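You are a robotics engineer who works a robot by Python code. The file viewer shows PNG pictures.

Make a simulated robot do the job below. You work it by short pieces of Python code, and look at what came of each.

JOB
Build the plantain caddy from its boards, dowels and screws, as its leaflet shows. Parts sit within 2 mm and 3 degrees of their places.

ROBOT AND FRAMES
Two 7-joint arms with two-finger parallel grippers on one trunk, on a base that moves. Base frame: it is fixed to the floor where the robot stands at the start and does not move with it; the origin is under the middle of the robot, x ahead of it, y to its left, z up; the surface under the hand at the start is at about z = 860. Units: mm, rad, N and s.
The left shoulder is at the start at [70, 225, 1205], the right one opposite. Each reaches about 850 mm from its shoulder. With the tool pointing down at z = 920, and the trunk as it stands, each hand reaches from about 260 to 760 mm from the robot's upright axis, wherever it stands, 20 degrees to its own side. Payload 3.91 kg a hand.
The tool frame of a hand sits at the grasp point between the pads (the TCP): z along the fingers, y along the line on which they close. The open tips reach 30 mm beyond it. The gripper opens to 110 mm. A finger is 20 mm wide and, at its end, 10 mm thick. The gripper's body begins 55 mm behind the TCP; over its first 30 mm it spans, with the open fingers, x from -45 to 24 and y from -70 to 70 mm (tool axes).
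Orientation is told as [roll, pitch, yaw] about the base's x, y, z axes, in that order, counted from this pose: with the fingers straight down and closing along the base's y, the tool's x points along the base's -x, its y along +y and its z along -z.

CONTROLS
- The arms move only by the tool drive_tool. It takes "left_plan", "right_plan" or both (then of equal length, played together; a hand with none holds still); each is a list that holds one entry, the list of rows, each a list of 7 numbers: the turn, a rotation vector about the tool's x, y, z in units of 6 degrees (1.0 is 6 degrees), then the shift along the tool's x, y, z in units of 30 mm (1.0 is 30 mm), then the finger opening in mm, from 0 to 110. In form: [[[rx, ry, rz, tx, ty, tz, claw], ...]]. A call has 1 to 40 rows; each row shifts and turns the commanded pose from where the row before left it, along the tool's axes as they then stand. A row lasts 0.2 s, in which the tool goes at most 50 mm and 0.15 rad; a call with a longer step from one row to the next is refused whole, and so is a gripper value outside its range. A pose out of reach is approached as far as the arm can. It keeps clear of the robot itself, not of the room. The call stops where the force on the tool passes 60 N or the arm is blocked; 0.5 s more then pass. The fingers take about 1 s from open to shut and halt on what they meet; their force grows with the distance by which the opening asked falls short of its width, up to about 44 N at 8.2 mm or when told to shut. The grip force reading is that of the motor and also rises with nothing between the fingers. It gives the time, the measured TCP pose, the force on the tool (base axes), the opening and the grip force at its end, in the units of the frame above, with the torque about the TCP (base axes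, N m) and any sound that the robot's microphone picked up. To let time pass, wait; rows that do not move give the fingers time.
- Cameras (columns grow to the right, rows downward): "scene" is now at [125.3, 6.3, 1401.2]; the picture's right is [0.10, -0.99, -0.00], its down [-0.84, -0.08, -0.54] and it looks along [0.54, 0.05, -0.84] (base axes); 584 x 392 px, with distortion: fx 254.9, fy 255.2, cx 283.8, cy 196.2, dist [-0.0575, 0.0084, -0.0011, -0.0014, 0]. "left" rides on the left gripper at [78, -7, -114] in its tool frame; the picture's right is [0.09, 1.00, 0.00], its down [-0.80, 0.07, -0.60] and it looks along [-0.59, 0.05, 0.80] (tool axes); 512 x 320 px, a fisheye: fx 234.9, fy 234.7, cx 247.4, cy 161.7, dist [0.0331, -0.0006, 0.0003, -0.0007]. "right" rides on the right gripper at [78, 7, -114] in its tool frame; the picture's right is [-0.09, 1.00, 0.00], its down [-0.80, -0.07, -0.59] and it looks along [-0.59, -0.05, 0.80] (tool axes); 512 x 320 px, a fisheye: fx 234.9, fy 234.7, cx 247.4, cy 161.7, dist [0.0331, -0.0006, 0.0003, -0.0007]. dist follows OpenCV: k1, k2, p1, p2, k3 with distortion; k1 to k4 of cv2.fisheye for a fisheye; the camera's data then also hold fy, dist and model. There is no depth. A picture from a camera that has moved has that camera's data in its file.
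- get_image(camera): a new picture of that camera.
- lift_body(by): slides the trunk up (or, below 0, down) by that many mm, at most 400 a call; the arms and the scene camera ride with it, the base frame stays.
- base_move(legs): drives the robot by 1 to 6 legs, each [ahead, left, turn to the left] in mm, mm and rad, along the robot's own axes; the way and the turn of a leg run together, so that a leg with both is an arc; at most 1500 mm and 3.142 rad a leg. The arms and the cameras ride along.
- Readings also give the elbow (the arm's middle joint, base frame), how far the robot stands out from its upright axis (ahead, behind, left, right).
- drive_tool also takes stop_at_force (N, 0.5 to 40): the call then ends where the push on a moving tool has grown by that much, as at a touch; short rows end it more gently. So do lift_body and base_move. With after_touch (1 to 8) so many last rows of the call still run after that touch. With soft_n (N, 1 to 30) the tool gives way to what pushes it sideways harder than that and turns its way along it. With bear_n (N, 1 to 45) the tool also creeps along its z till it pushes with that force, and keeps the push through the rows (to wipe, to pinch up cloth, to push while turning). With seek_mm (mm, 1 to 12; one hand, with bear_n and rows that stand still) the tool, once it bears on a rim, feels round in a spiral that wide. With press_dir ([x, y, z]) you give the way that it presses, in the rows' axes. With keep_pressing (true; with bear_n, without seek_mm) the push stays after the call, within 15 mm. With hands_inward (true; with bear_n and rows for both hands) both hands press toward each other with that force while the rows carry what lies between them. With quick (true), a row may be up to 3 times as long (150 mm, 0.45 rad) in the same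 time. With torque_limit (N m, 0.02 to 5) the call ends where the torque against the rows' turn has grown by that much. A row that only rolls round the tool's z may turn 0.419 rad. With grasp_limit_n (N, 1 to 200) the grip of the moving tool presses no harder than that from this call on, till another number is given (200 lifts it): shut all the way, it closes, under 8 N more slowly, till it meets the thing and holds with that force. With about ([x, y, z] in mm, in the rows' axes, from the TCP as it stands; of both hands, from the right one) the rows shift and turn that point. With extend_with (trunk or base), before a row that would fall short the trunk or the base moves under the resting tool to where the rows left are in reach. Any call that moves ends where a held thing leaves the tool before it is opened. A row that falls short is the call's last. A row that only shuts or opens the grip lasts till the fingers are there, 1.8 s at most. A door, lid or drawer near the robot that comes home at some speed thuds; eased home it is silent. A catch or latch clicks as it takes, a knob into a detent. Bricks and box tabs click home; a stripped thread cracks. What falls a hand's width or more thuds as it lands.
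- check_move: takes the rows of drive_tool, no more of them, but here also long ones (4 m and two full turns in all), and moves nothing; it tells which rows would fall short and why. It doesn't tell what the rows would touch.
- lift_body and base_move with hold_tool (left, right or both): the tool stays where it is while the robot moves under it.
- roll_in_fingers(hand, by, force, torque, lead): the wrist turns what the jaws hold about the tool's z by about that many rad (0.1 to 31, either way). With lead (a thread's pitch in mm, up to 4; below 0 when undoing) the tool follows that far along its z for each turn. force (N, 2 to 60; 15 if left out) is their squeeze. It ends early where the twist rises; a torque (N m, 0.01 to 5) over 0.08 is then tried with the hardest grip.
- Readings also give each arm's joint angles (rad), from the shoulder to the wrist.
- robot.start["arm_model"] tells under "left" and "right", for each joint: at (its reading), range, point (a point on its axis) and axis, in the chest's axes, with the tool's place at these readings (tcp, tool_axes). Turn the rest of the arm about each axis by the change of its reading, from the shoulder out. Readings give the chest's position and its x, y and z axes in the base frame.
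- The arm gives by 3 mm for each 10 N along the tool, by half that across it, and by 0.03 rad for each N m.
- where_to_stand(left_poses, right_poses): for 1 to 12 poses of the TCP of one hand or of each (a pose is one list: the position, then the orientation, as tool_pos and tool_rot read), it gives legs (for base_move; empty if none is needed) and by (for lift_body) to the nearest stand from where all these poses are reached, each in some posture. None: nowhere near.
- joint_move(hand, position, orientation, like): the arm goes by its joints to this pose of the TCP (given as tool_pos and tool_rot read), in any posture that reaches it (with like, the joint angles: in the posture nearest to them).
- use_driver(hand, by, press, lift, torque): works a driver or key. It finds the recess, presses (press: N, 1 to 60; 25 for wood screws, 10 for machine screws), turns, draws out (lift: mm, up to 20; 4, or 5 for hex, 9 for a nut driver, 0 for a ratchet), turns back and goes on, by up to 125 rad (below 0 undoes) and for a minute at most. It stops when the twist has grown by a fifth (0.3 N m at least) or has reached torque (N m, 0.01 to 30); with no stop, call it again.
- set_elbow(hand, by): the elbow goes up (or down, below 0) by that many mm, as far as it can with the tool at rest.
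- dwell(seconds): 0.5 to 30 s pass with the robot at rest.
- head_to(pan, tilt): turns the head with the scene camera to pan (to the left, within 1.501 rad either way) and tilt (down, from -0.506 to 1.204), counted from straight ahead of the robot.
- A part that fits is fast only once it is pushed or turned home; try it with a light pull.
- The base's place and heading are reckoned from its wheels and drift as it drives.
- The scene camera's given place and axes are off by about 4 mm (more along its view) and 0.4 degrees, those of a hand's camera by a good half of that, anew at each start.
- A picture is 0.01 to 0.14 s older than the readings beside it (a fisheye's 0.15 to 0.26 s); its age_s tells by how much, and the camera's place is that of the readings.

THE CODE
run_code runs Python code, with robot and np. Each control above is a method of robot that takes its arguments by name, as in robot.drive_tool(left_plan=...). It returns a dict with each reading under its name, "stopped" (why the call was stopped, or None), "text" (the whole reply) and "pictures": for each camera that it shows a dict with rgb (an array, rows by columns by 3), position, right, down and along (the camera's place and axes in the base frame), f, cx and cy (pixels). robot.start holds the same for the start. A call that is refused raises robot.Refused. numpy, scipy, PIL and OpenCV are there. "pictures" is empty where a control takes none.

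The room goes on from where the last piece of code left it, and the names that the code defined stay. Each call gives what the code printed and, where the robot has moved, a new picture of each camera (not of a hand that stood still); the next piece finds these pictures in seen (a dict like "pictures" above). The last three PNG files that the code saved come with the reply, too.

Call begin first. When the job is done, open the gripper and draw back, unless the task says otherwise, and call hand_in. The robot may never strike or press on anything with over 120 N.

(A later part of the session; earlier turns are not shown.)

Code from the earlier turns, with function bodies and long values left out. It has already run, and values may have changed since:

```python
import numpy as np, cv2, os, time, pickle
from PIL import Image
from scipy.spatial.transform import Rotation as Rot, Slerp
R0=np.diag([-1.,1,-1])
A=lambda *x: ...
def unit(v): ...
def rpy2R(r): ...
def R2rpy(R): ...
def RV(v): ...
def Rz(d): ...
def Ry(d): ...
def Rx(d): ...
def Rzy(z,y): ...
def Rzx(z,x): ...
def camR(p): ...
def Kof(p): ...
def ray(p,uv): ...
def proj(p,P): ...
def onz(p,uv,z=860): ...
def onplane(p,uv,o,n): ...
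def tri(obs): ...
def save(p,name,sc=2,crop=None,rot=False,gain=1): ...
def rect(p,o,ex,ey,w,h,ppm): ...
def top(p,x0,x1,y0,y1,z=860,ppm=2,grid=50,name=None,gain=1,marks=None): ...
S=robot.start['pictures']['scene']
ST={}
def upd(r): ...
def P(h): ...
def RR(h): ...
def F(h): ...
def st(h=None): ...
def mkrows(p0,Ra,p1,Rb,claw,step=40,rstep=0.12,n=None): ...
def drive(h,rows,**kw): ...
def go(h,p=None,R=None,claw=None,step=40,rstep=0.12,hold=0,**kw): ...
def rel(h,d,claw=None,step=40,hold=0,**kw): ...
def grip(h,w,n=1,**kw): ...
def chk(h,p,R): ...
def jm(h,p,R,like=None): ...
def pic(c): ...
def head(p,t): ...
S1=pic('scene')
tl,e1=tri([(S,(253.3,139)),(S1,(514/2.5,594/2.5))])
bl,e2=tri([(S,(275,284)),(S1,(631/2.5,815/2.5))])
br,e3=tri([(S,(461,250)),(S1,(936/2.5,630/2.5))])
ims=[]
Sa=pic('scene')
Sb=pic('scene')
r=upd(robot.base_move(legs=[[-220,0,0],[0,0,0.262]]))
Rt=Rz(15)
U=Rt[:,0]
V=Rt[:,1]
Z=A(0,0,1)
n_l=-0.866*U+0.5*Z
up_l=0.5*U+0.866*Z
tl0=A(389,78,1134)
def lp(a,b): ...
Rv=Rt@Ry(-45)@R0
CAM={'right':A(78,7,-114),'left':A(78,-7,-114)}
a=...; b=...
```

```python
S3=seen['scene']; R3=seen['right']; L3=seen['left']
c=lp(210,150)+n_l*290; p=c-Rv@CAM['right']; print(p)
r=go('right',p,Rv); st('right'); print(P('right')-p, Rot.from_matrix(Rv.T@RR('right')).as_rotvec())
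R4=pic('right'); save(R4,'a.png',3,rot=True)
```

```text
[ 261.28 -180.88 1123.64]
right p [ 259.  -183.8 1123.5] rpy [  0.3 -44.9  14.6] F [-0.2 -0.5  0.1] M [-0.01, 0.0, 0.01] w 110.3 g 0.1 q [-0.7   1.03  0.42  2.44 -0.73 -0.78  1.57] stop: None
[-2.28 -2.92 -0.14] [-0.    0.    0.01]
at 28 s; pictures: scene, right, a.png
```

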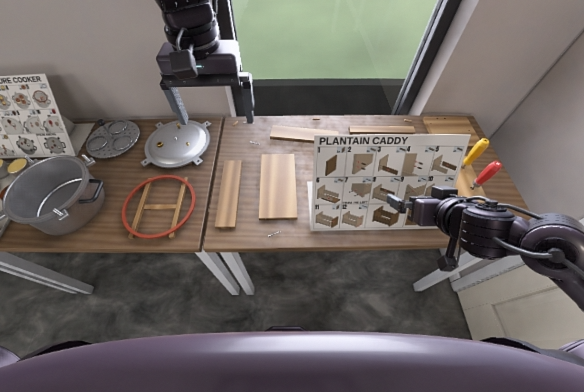

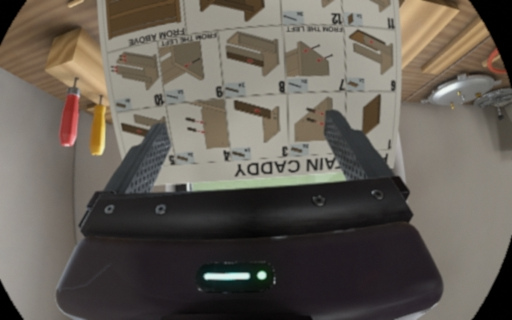

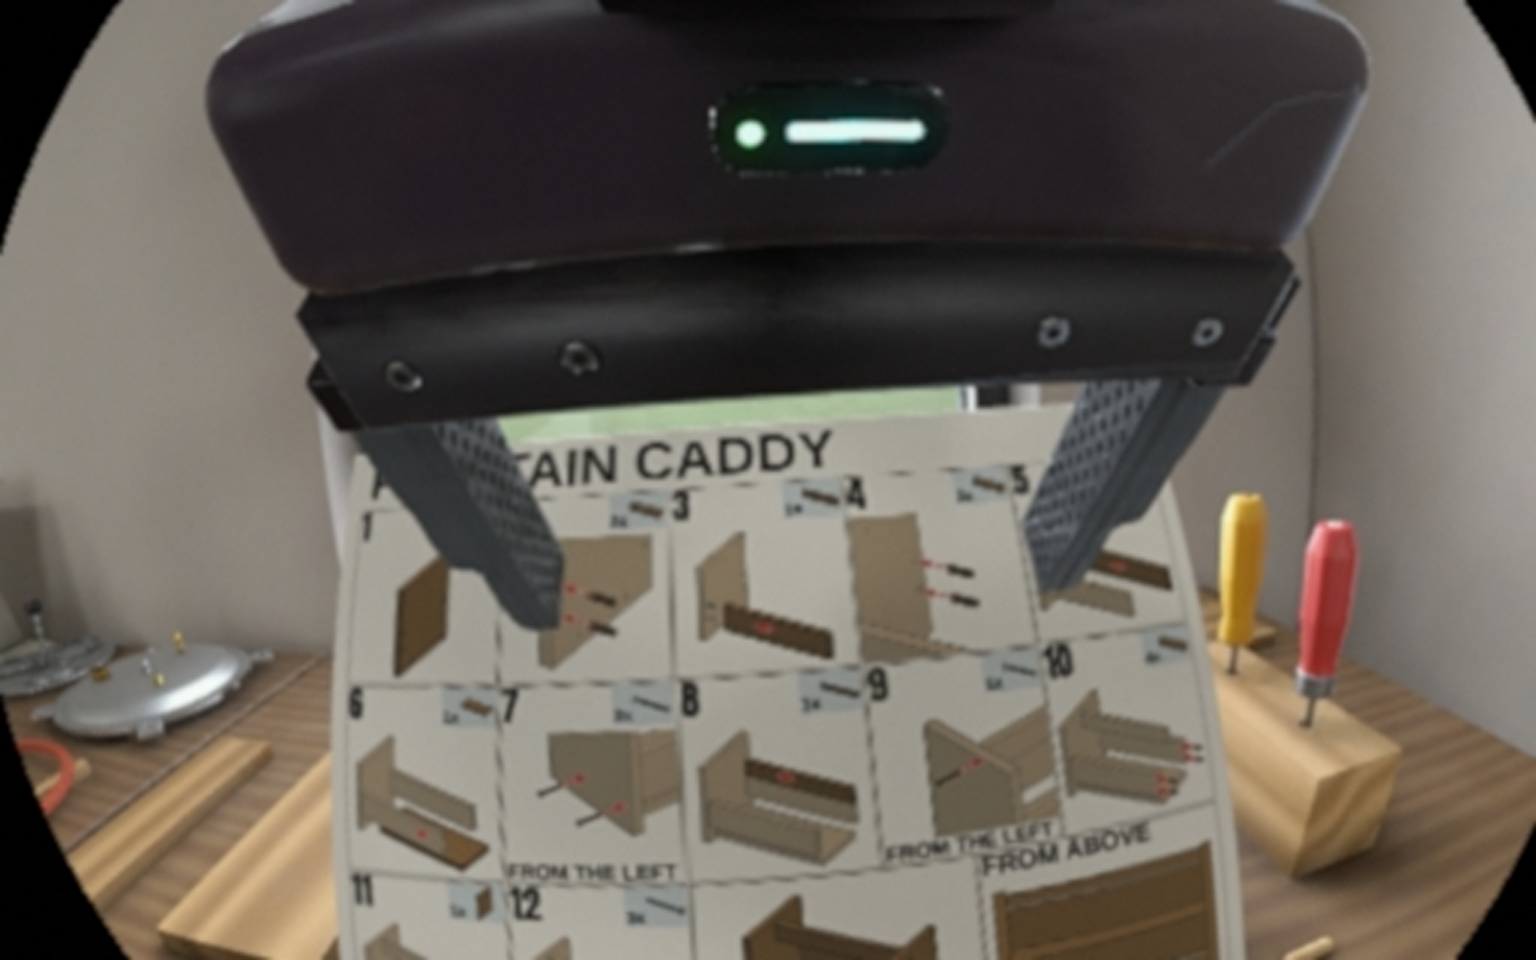

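```python
save(S3,'a.png',7,(300,120,500,250)); save(R3,'b.png',6,(110,60,360,200))
```

```text
at 28 s; pictures: a.png, b.png
```

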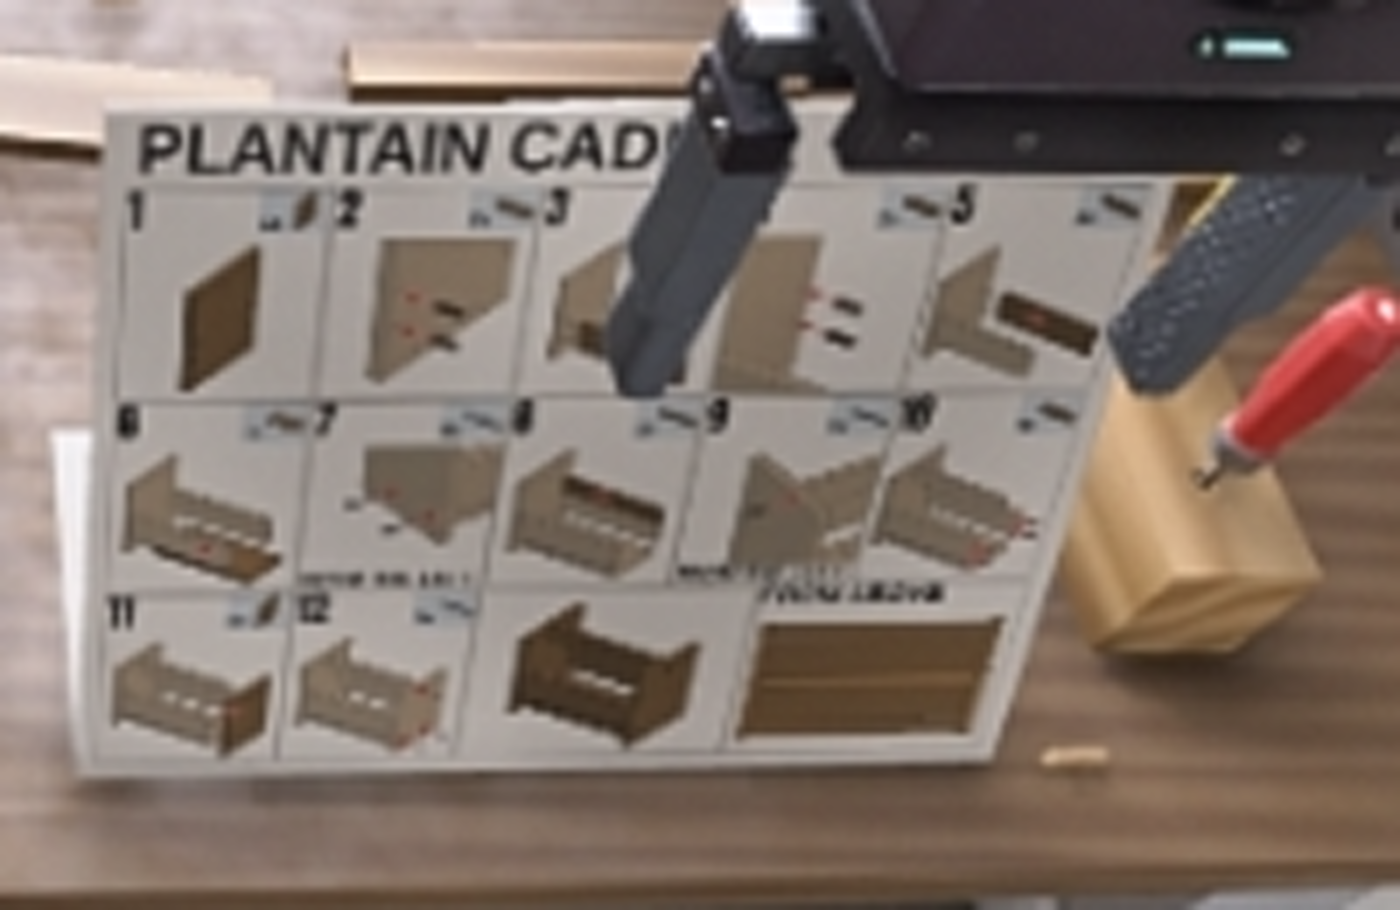

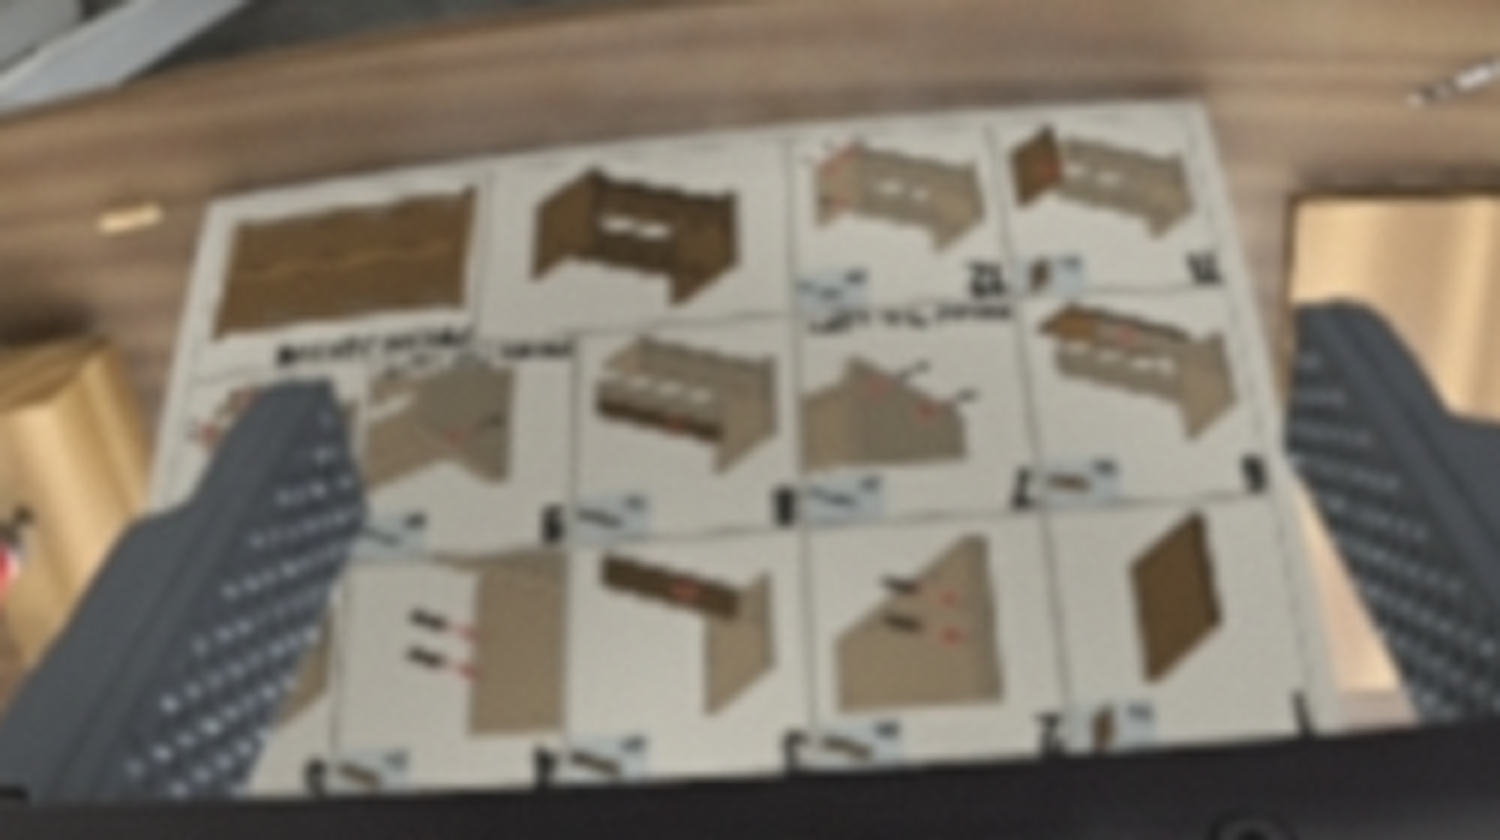

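```python
def px(x,y,sc,x0=0,y0=0): return (x0+(x+.5)/sc-.5, y0+(y+.5)/sc-.5)
def pxr(x,y,sc=3): return px(512*sc-1-x,320*sc-1-y,sc)
pts=[]
for a,b,c in [((316,397),(1040,512),(500,686)),((512,395),(802,535),(683,683)),((298,589),(1010,298),(505,881)),((487,587),(795,313),(695,883)),((703,393),(573,545),(866,668))]:
    X,e=tri([(S3,px(*a,7,300,120)),(R3,px(*b,6,110,60)),(R4,pxr(*c))]); print(X,e,(X-tl0)@n_l,-(X-tl0)@V,-(X-tl0)@up_l); pts.append(X)
print(tri([(S3,px(75,777,7,300,120)),(R3,px(1200,98,6,110,60))]),tri([(S3,px(995,760,7,300,120)),(R3,px(213,203,6,110,60))]))
print(tri([(S3,px(105,113,7,300,120)),(R4,pxr(357,455))]))
```

```text
[ 363.89  -24.36 1023.7 ] [0.52, 0.35, 1.02] -11.200266765981539 92.37589328163268 120.89620699938695
[ 388.9  -102.07 1019.84] [0.6, 0.23, 0.93] -16.637727105693443 173.904394931915 122.21757915981965
[318.28 -37.27 952.55] [0.37, 0.38, 1.08] -5.729352616289233 93.0369138432484 206.21039470213822
[ 339.1  -114.57  951.58] [0.8, 0.71, 1.11] -6.304941690429445 173.09153309683154 206.9939600570037
[ 407.58 -179.14 1020.51] [1.13, 1.07, 0.82] -14.651581074799964 253.18968523297633 122.58273025025123
(array([251.49,  37.39, 865.31]), [0.18, 0.23]) (array([ 341.32, -351.9 ,  905.24]), [0.48, 0.53])
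(array([ 397.98,   78.13, 1125.04]), [0.49, 0.79])
at 28 s; pictures: none, as the robot has not moved
```

```python
r=upd(robot.lift_body(by=-60)) if False else None
Rv=Rt@Ry(-52)@R0
shots={}
def leafpose(a,b,d=180):
    c=lp(a,b+30)+n_l*d; return c-Rv@CAM['right']
for b in (80,165,245):
    for a in (90,210,330):
        p=leafpose(a,b); print(a,b,p,(p+30*Rv[:,2]-tl0)@n_l,chk('right',p,Rv)[:150])
```

```text
90 80 [ 343.57  -34.6  1120.02] 26.54207881414449 every row is in reach
210 80 [ 374.63 -150.51 1120.02] 26.542078814144524 every row is in reach
330 80 [ 405.69 -266.42 1120.02] 26.542078814144475 every row is in reach
90 165 [ 302.52  -45.59 1046.41] 26.542078814144517 every row is in reach
210 165 [ 333.57 -161.51 1046.41] 26.542078814144546 every row is in reach
330 165 [ 364.63 -277.42 1046.41] 26.542078814144503 every row is in reach
90 245 [263.88 -55.95 977.13] 26.542078814144446 every row is in reach
210 245 [ 294.94 -171.86  977.13] 26.542078814144503 every row is in reach
330 245 [ 326.   -287.77  977.13] 26.542078814144446 every row is in reach
at 28 s; pictures: scene
```

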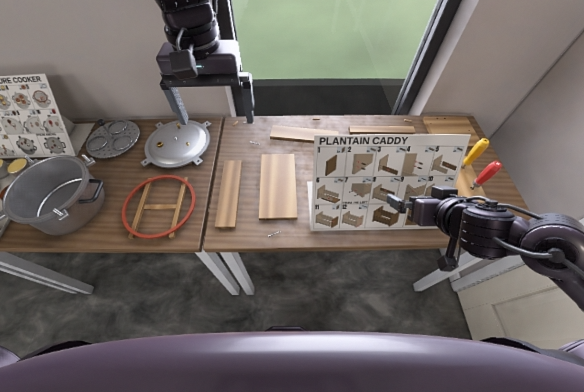

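```python
for b,aa in ((80,(210,90,330)),(165,(330,210,90)),(245,(90,210,330))):
    for a in aa:
        r=go('right',leafpose(a,b),Rv,hold=2); shots[(a,b)]=pic('right')
        if r['stopped']: raise SystemExit
go('right',leafpose(210,150,290),Rv); st('right')
def leafrect(p,a0,b0,w,h,ppm=6):
    return rect(p,lp(a0,b0)-n_l*11,-V,-up_l,w,h,ppm)
def enh(im):
    f=im.astype(float); f=f+1.2*(f-cv2.GaussianBlur(f,(0,0),5)); return np.clip(f*1.35,0,255).astype(np.uint8)
Image.fromarray(enh(leafrect(shots[(90,80)],0,20,190,115,7))).save('a.png')
Image.fromarray(enh(leafrect(shots[(210,80)],130,20,190,115,7))).save('b.png')
Image.fromarray(enh(leafrect(shots[(330,80)],240,20,190,115,7))).save('c.png')
```

```text
right p [ 247.6 -184.8 1113.9] rpy [ -0.3 -51.7  15. ] F [-0.7  0.6 -0.1] M [-0.03, 0.01, 0.04] w 110.3 g 0.1 q [-0.5   2.   -0.48  2.46  0.46 -0.76  1.64] stop: None
at 44 s; pictures: scene, right, a.png, b.png, c.png
```

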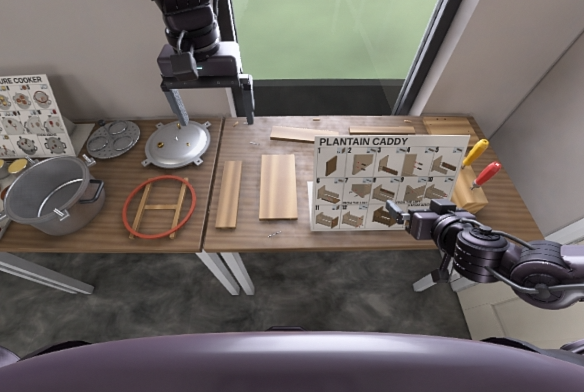

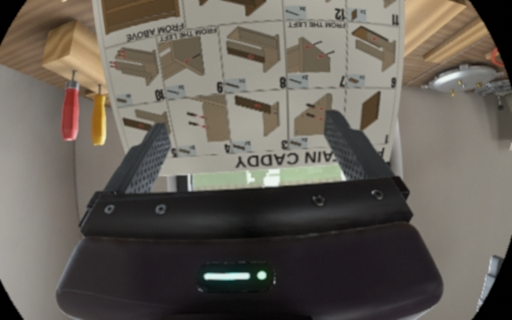

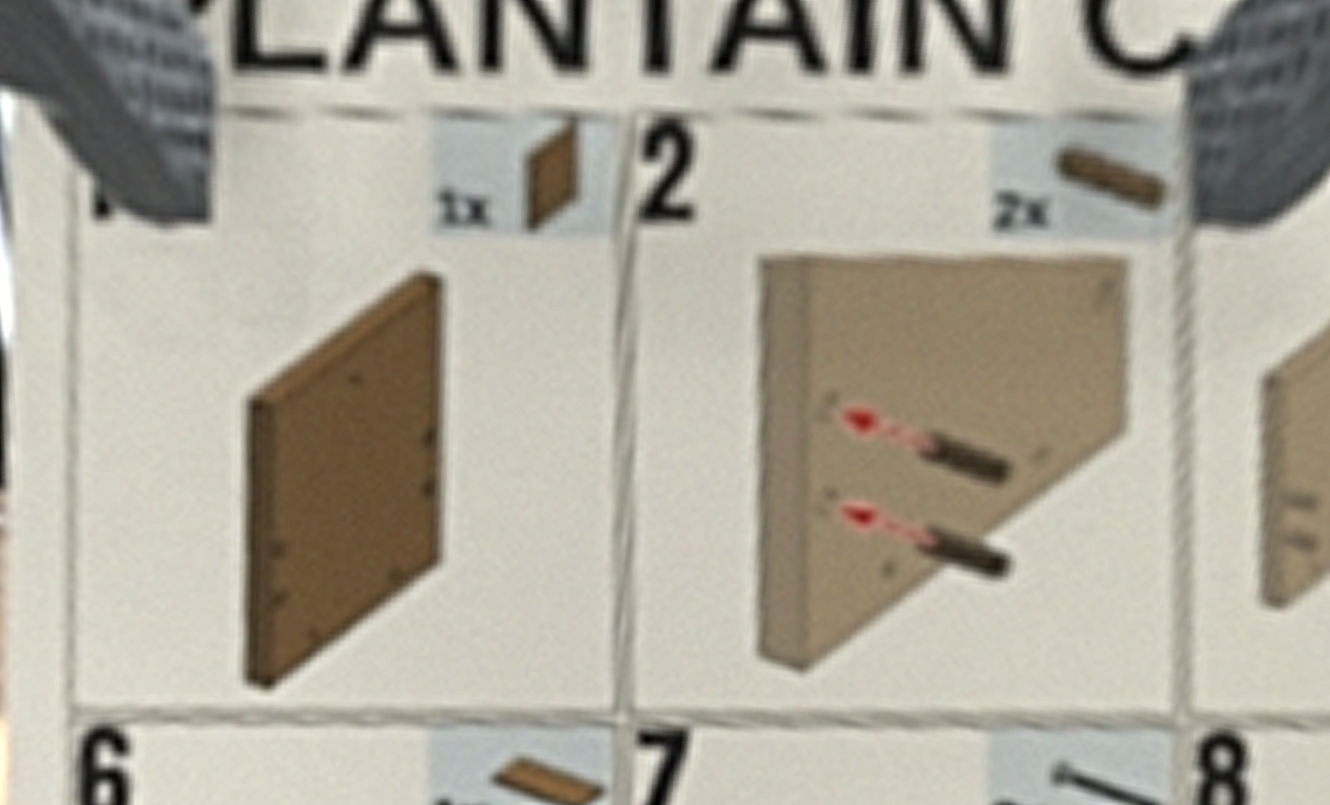

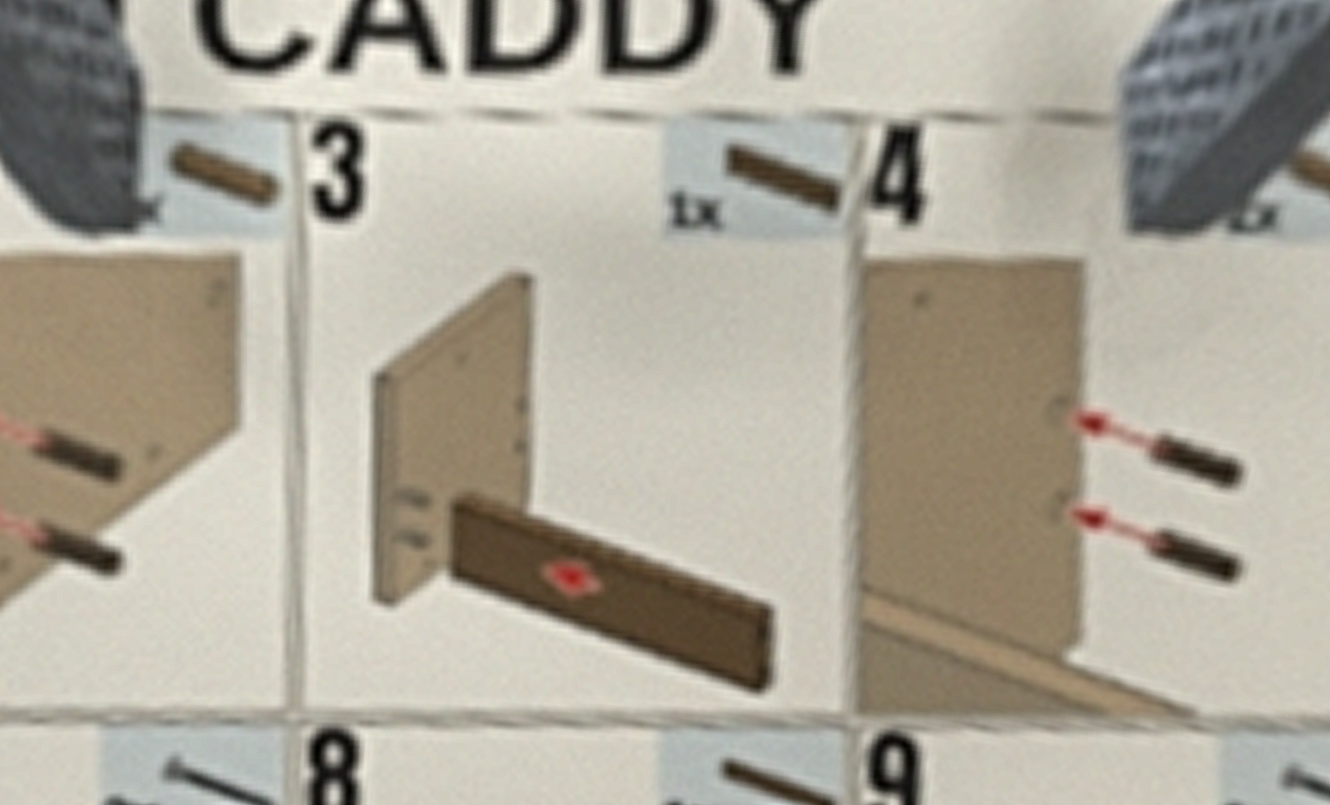

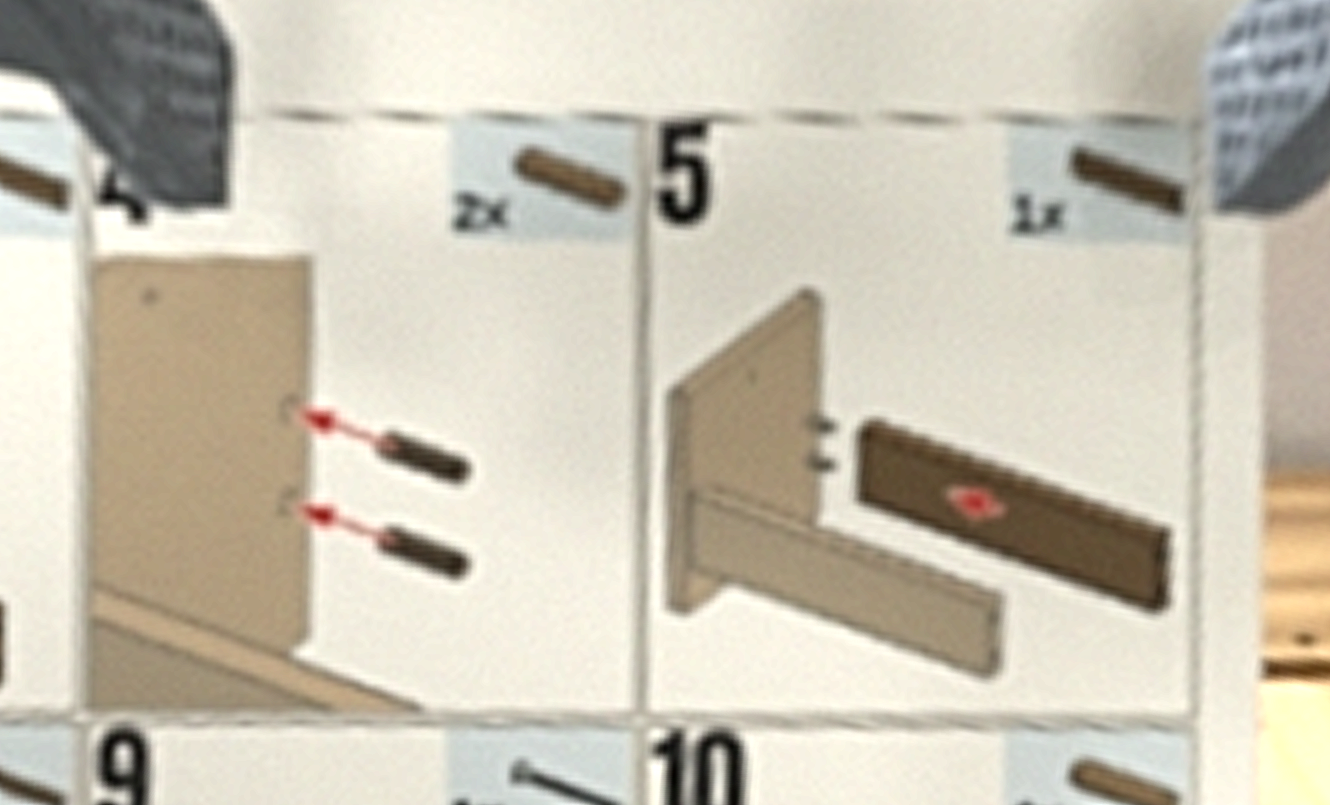

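```python
Image.fromarray(enh(leafrect(shots[(90,165)],0,110,190,115,7))).save('a.png')
Image.fromarray(enh(leafrect(shots[(210,165)],130,110,190,115,7))).save('b.png')
Image.fromarray(enh(leafrect(shots[(330,165)],240,110,190,115,7))).save('c.png')
```

```text
at 44 s; pictures: a.png, b.png, c.png
```

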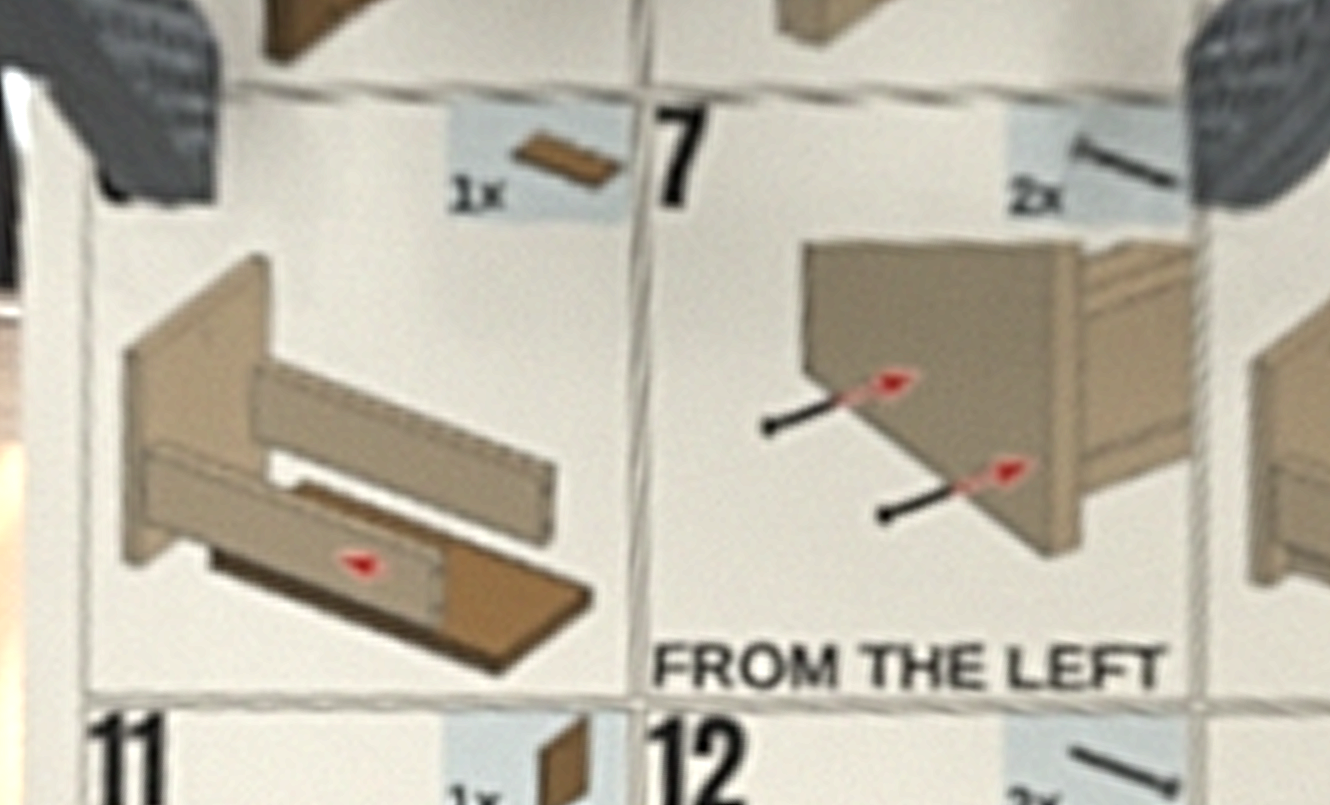

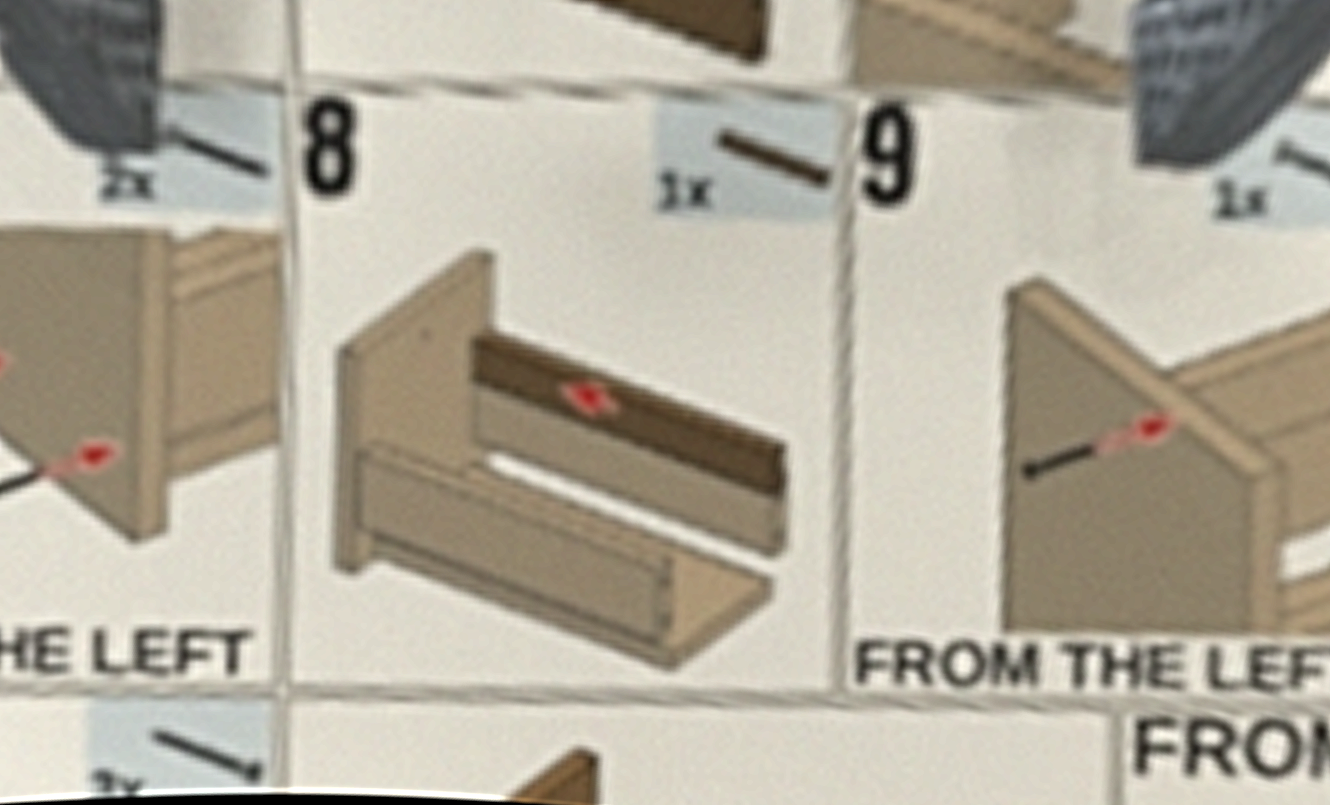

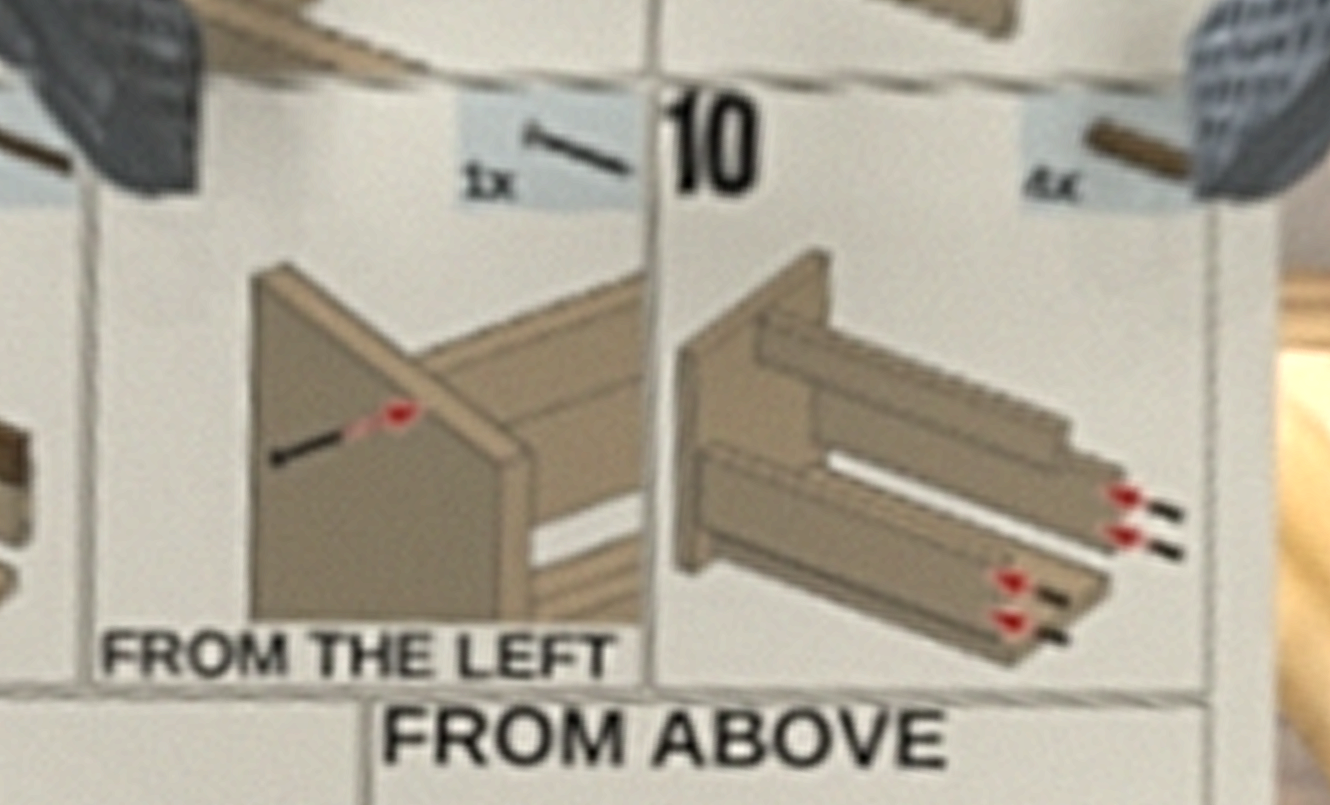

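```python
Image.fromarray(enh(leafrect(shots[(90,245)],0,195,190,115,7))).save('a.png')
Image.fromarray(enh(leafrect(shots[(210,245)],130,195,190,115,7))).save('b.png')
Image.fromarray(enh(leafrect(shots[(330,245)],240,195,190,115,7))).save('c.png')
```

```text
at 44 s; pictures: a.png, b.png, c.png
```

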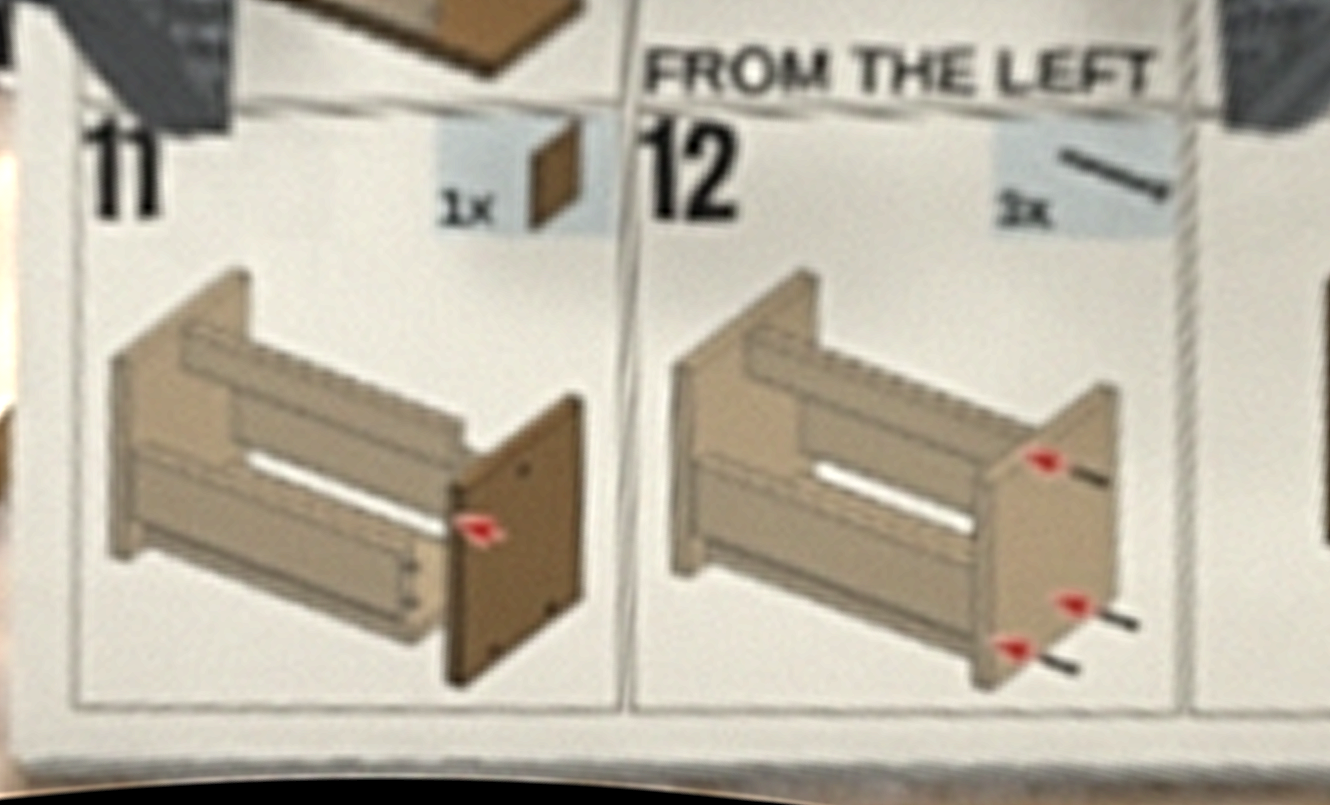

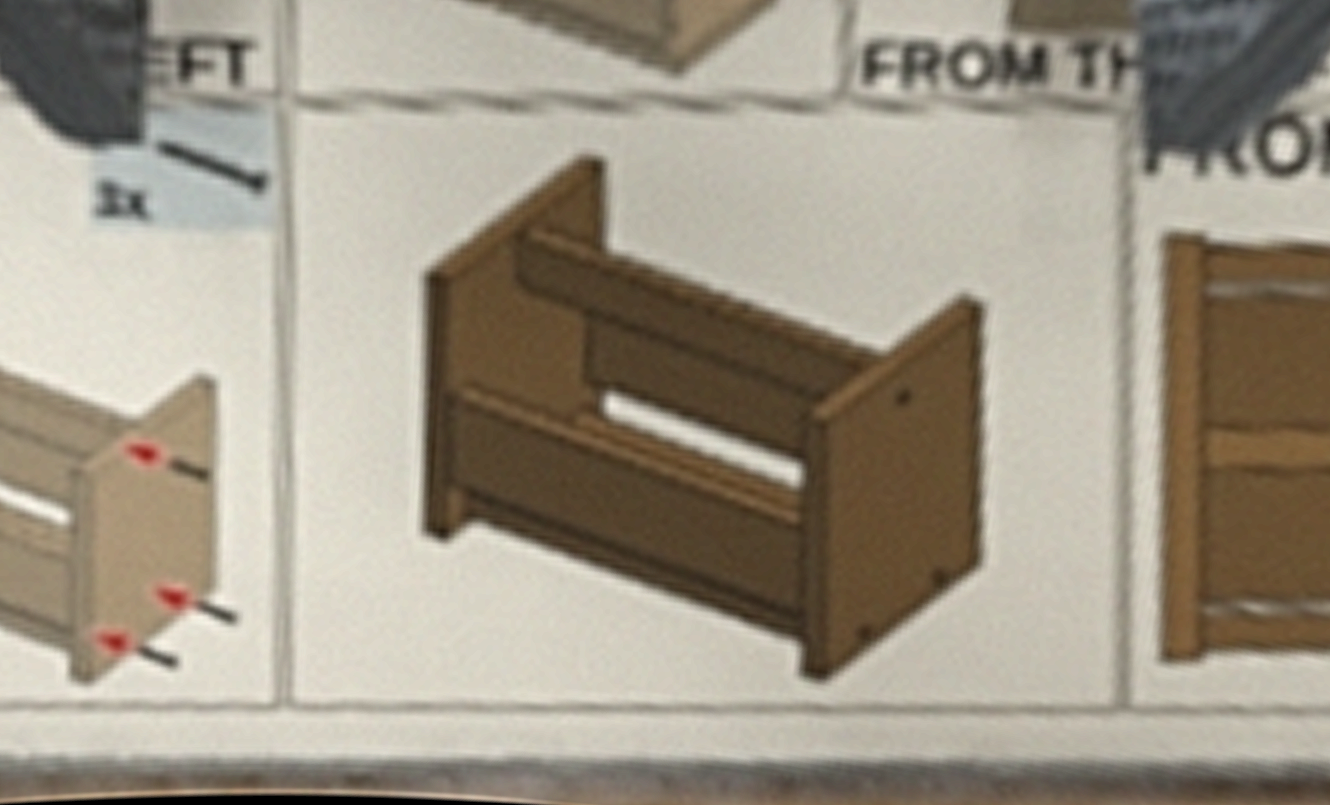

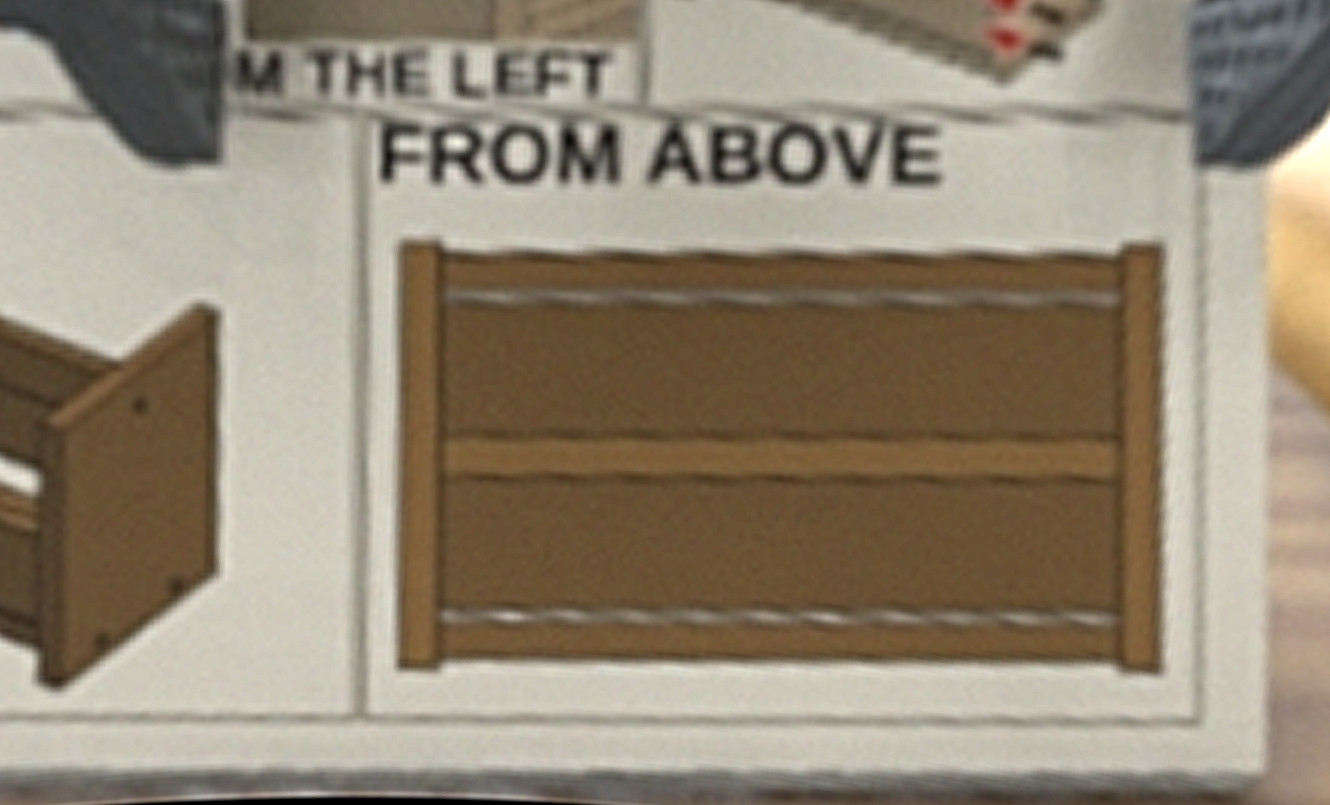

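```python
lib3=r'''
Rt=Rz(15); U=Rt[:,0]; V=Rt[:,1]; Z=A(0,0,1)
def W(u,v=None,z=None):
    q=np.array(u,float) if v is None else A(u,v,z)
    return q@Rt.T
def T(p): return np.array(p,float)@Rt
def TP(h): return T(P(h))
def RT(h): return Rt.T@RR(h)
def ori(yaw=0,pitch=0,roll=0): return Rz(yaw)@Ry(pitch)@Rx(roll)@R0
def tcam(p):
    q=dict(p)
    for k in('position','right','down','along'): q[k]=T(p[k])
    return q
def gt(h,p=None,R=None,**kw): return go(h,None if p is None else W(p),None if R is None else Rt@R,**kw)
def ck(h,p,R): return chk(h,W(p),Rt@R)
def jt(h,p,R,like=None): return jm(h,W(p),Rt@R,like)
def basepose():
    b=ST['robot x, y, heading']; t=T([b[0],b[1],0]); return A(t[0],t[1],np.degrees(b[2])-15)
def stt(h=None):
    for hh in ([h] if h else ['left','right']):
        print(hh,'p',TP(hh),'rpy',np.round(np.degrees(R2rpy(RT(hh))),1),'F',T(F(hh)),'M',T(ST[hh+'_moment']),'w',ST[hh+'_gripper_width'],'g',ST[hh+'_grasp_force'],'q',np.array(ST[hh+'_joint angles']),'elb',np.round(T(ST[hh+'_elbow'])),'stop:',ST.get('stopped'))
def base_to(u,v,deg=0,**kw):
    b=basepose(); d=Rz(-b[2])@A(u-b[0],v-b[1],0); legs=[[float(d[0]),float(d[1]),0]]
    if abs(deg-b[2])>1: legs.append([0,0,float(np.radians(deg-b[2]))])
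    r=upd(robot.base_move(legs=legs,**kw)); print('base',basepose(),r['stopped']); return r
'''
open('lib3.py','w').write(lib3); exec(lib3)
gt('right',A(190,-200,1300),ori(0,0)); 
base_to(-20,0); stt()
print(ST['stands out'],ST['chest position'])
```

```text
base [-20.09  -1.55  -0.1 ] None
left p [ 476.22  117.45 1311.1 ] rpy [ 0.2  0.2 -0.2] F [ 0.45  0.5  -1.  ] M [-0.01 -0.01  0.  ] w 110.2 g 0.1 q [ 2.27  0.44 -1.98  1.61 -1.47  0.61  2.65] elb [ 269.  333. 1579.] stop: None
right p [ 382.43 -258.49 1298.5 ] rpy [ 0.3 -0.2  0.1] F [-0.1   0.03  0.7 ] M [0.   0.01 0.03] w 110.3 g 0.1 q [ 2.61  0.92 -2.25  2.09 -1.47  0.59  2.56] elb [ 159. -455. 1566.] stop: None
[550.0, 265.0, 409.0, 533.0] [-13.8, -6.6, 1402.6]
at 52 s; pictures: scene, right, left
```

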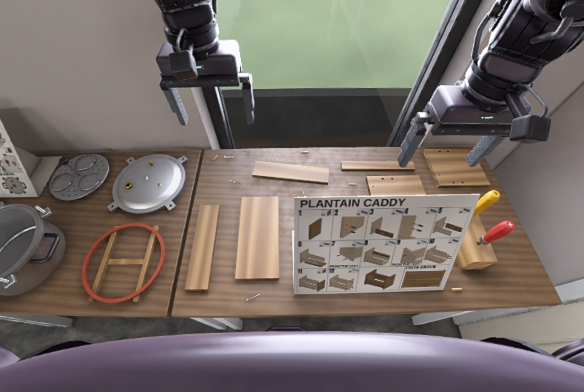

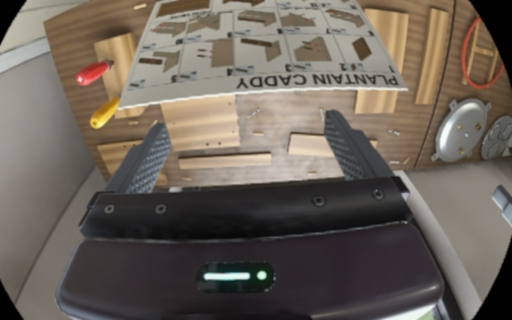

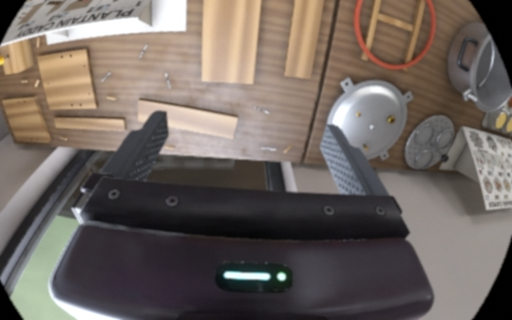

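```python
sv={}
S5=tcam(seen['scene'])
for nm,p in [('l1',(380,160,1080)),('l2',(600,160,1060)),('l3',(600,-60,1060))]:
    R=ori(0,12); print(ck('left',p,R)[:200])
    gt('left',p,R,hold=2); stt('left'); sv[nm]=tcam(pic('left'))
top(sv['l1'],200,560,-60,340,ppm=3,name='a.png')
top(sv['l2'],480,820,-60,340,ppm=3,name='b.png')
top(sv['l3'],430,820,-330,120,ppm=3,name='c.png')
```

```text
every row is in reach
left p [ 378.56  160.18 1079.  ] rpy [ 0.1 11.7  0.2] F [ 0.32  0.43 -0.5 ] M [-0.01 -0.01  0.02] w 110.2 g 0.0 q [ 1.89  0.62 -2.18  1.91 -1.16  0.3   2.81] elb [ 294.  384. 1471.] stop: None
left hand would fall short: row 10 (row 10: joint 3 at its end (1 is at the shoulder); short by 8.0 mm and 0.0 rad; another posture of the arm reaches the last pose; with extend_with the robot looks f
left p [ 595.08  158.79 1061.3 ] rpy [-0.2 12.2 -0.5] F [ 0.31 -0.39  0.3 ] M [0.   0.   0.01] w 110.2 g 0.1 q [ 1.6  -0.05 -2.53  0.53 -1.22  0.95  2.2 ] elb [ 347.  200. 1396.] stop: None
left hand would fall short: row 2, 3, 5, 6, 7, 8, 9, 10 (row 2: joint 3 at its end (1 is at the shoulder); short by 22.0 mm and 0.0 rad; no clear posture reaches the last pose from here; it does with 
left p [ 592.87  145.93 1061.8 ] rpy [-0.1 12.1 -0.4] F [-0.79 -0.62  0.  ] M [-0.01 -0.01  0.01] w 110.2 g 0.1 q [ 1.6  -0.07 -2.53  0.52 -1.22  0.95  2.22] elb [ 345.  187. 1392.] stop: None
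at 57 s; pictures: scene, left, a.png, b.png, c.png
```

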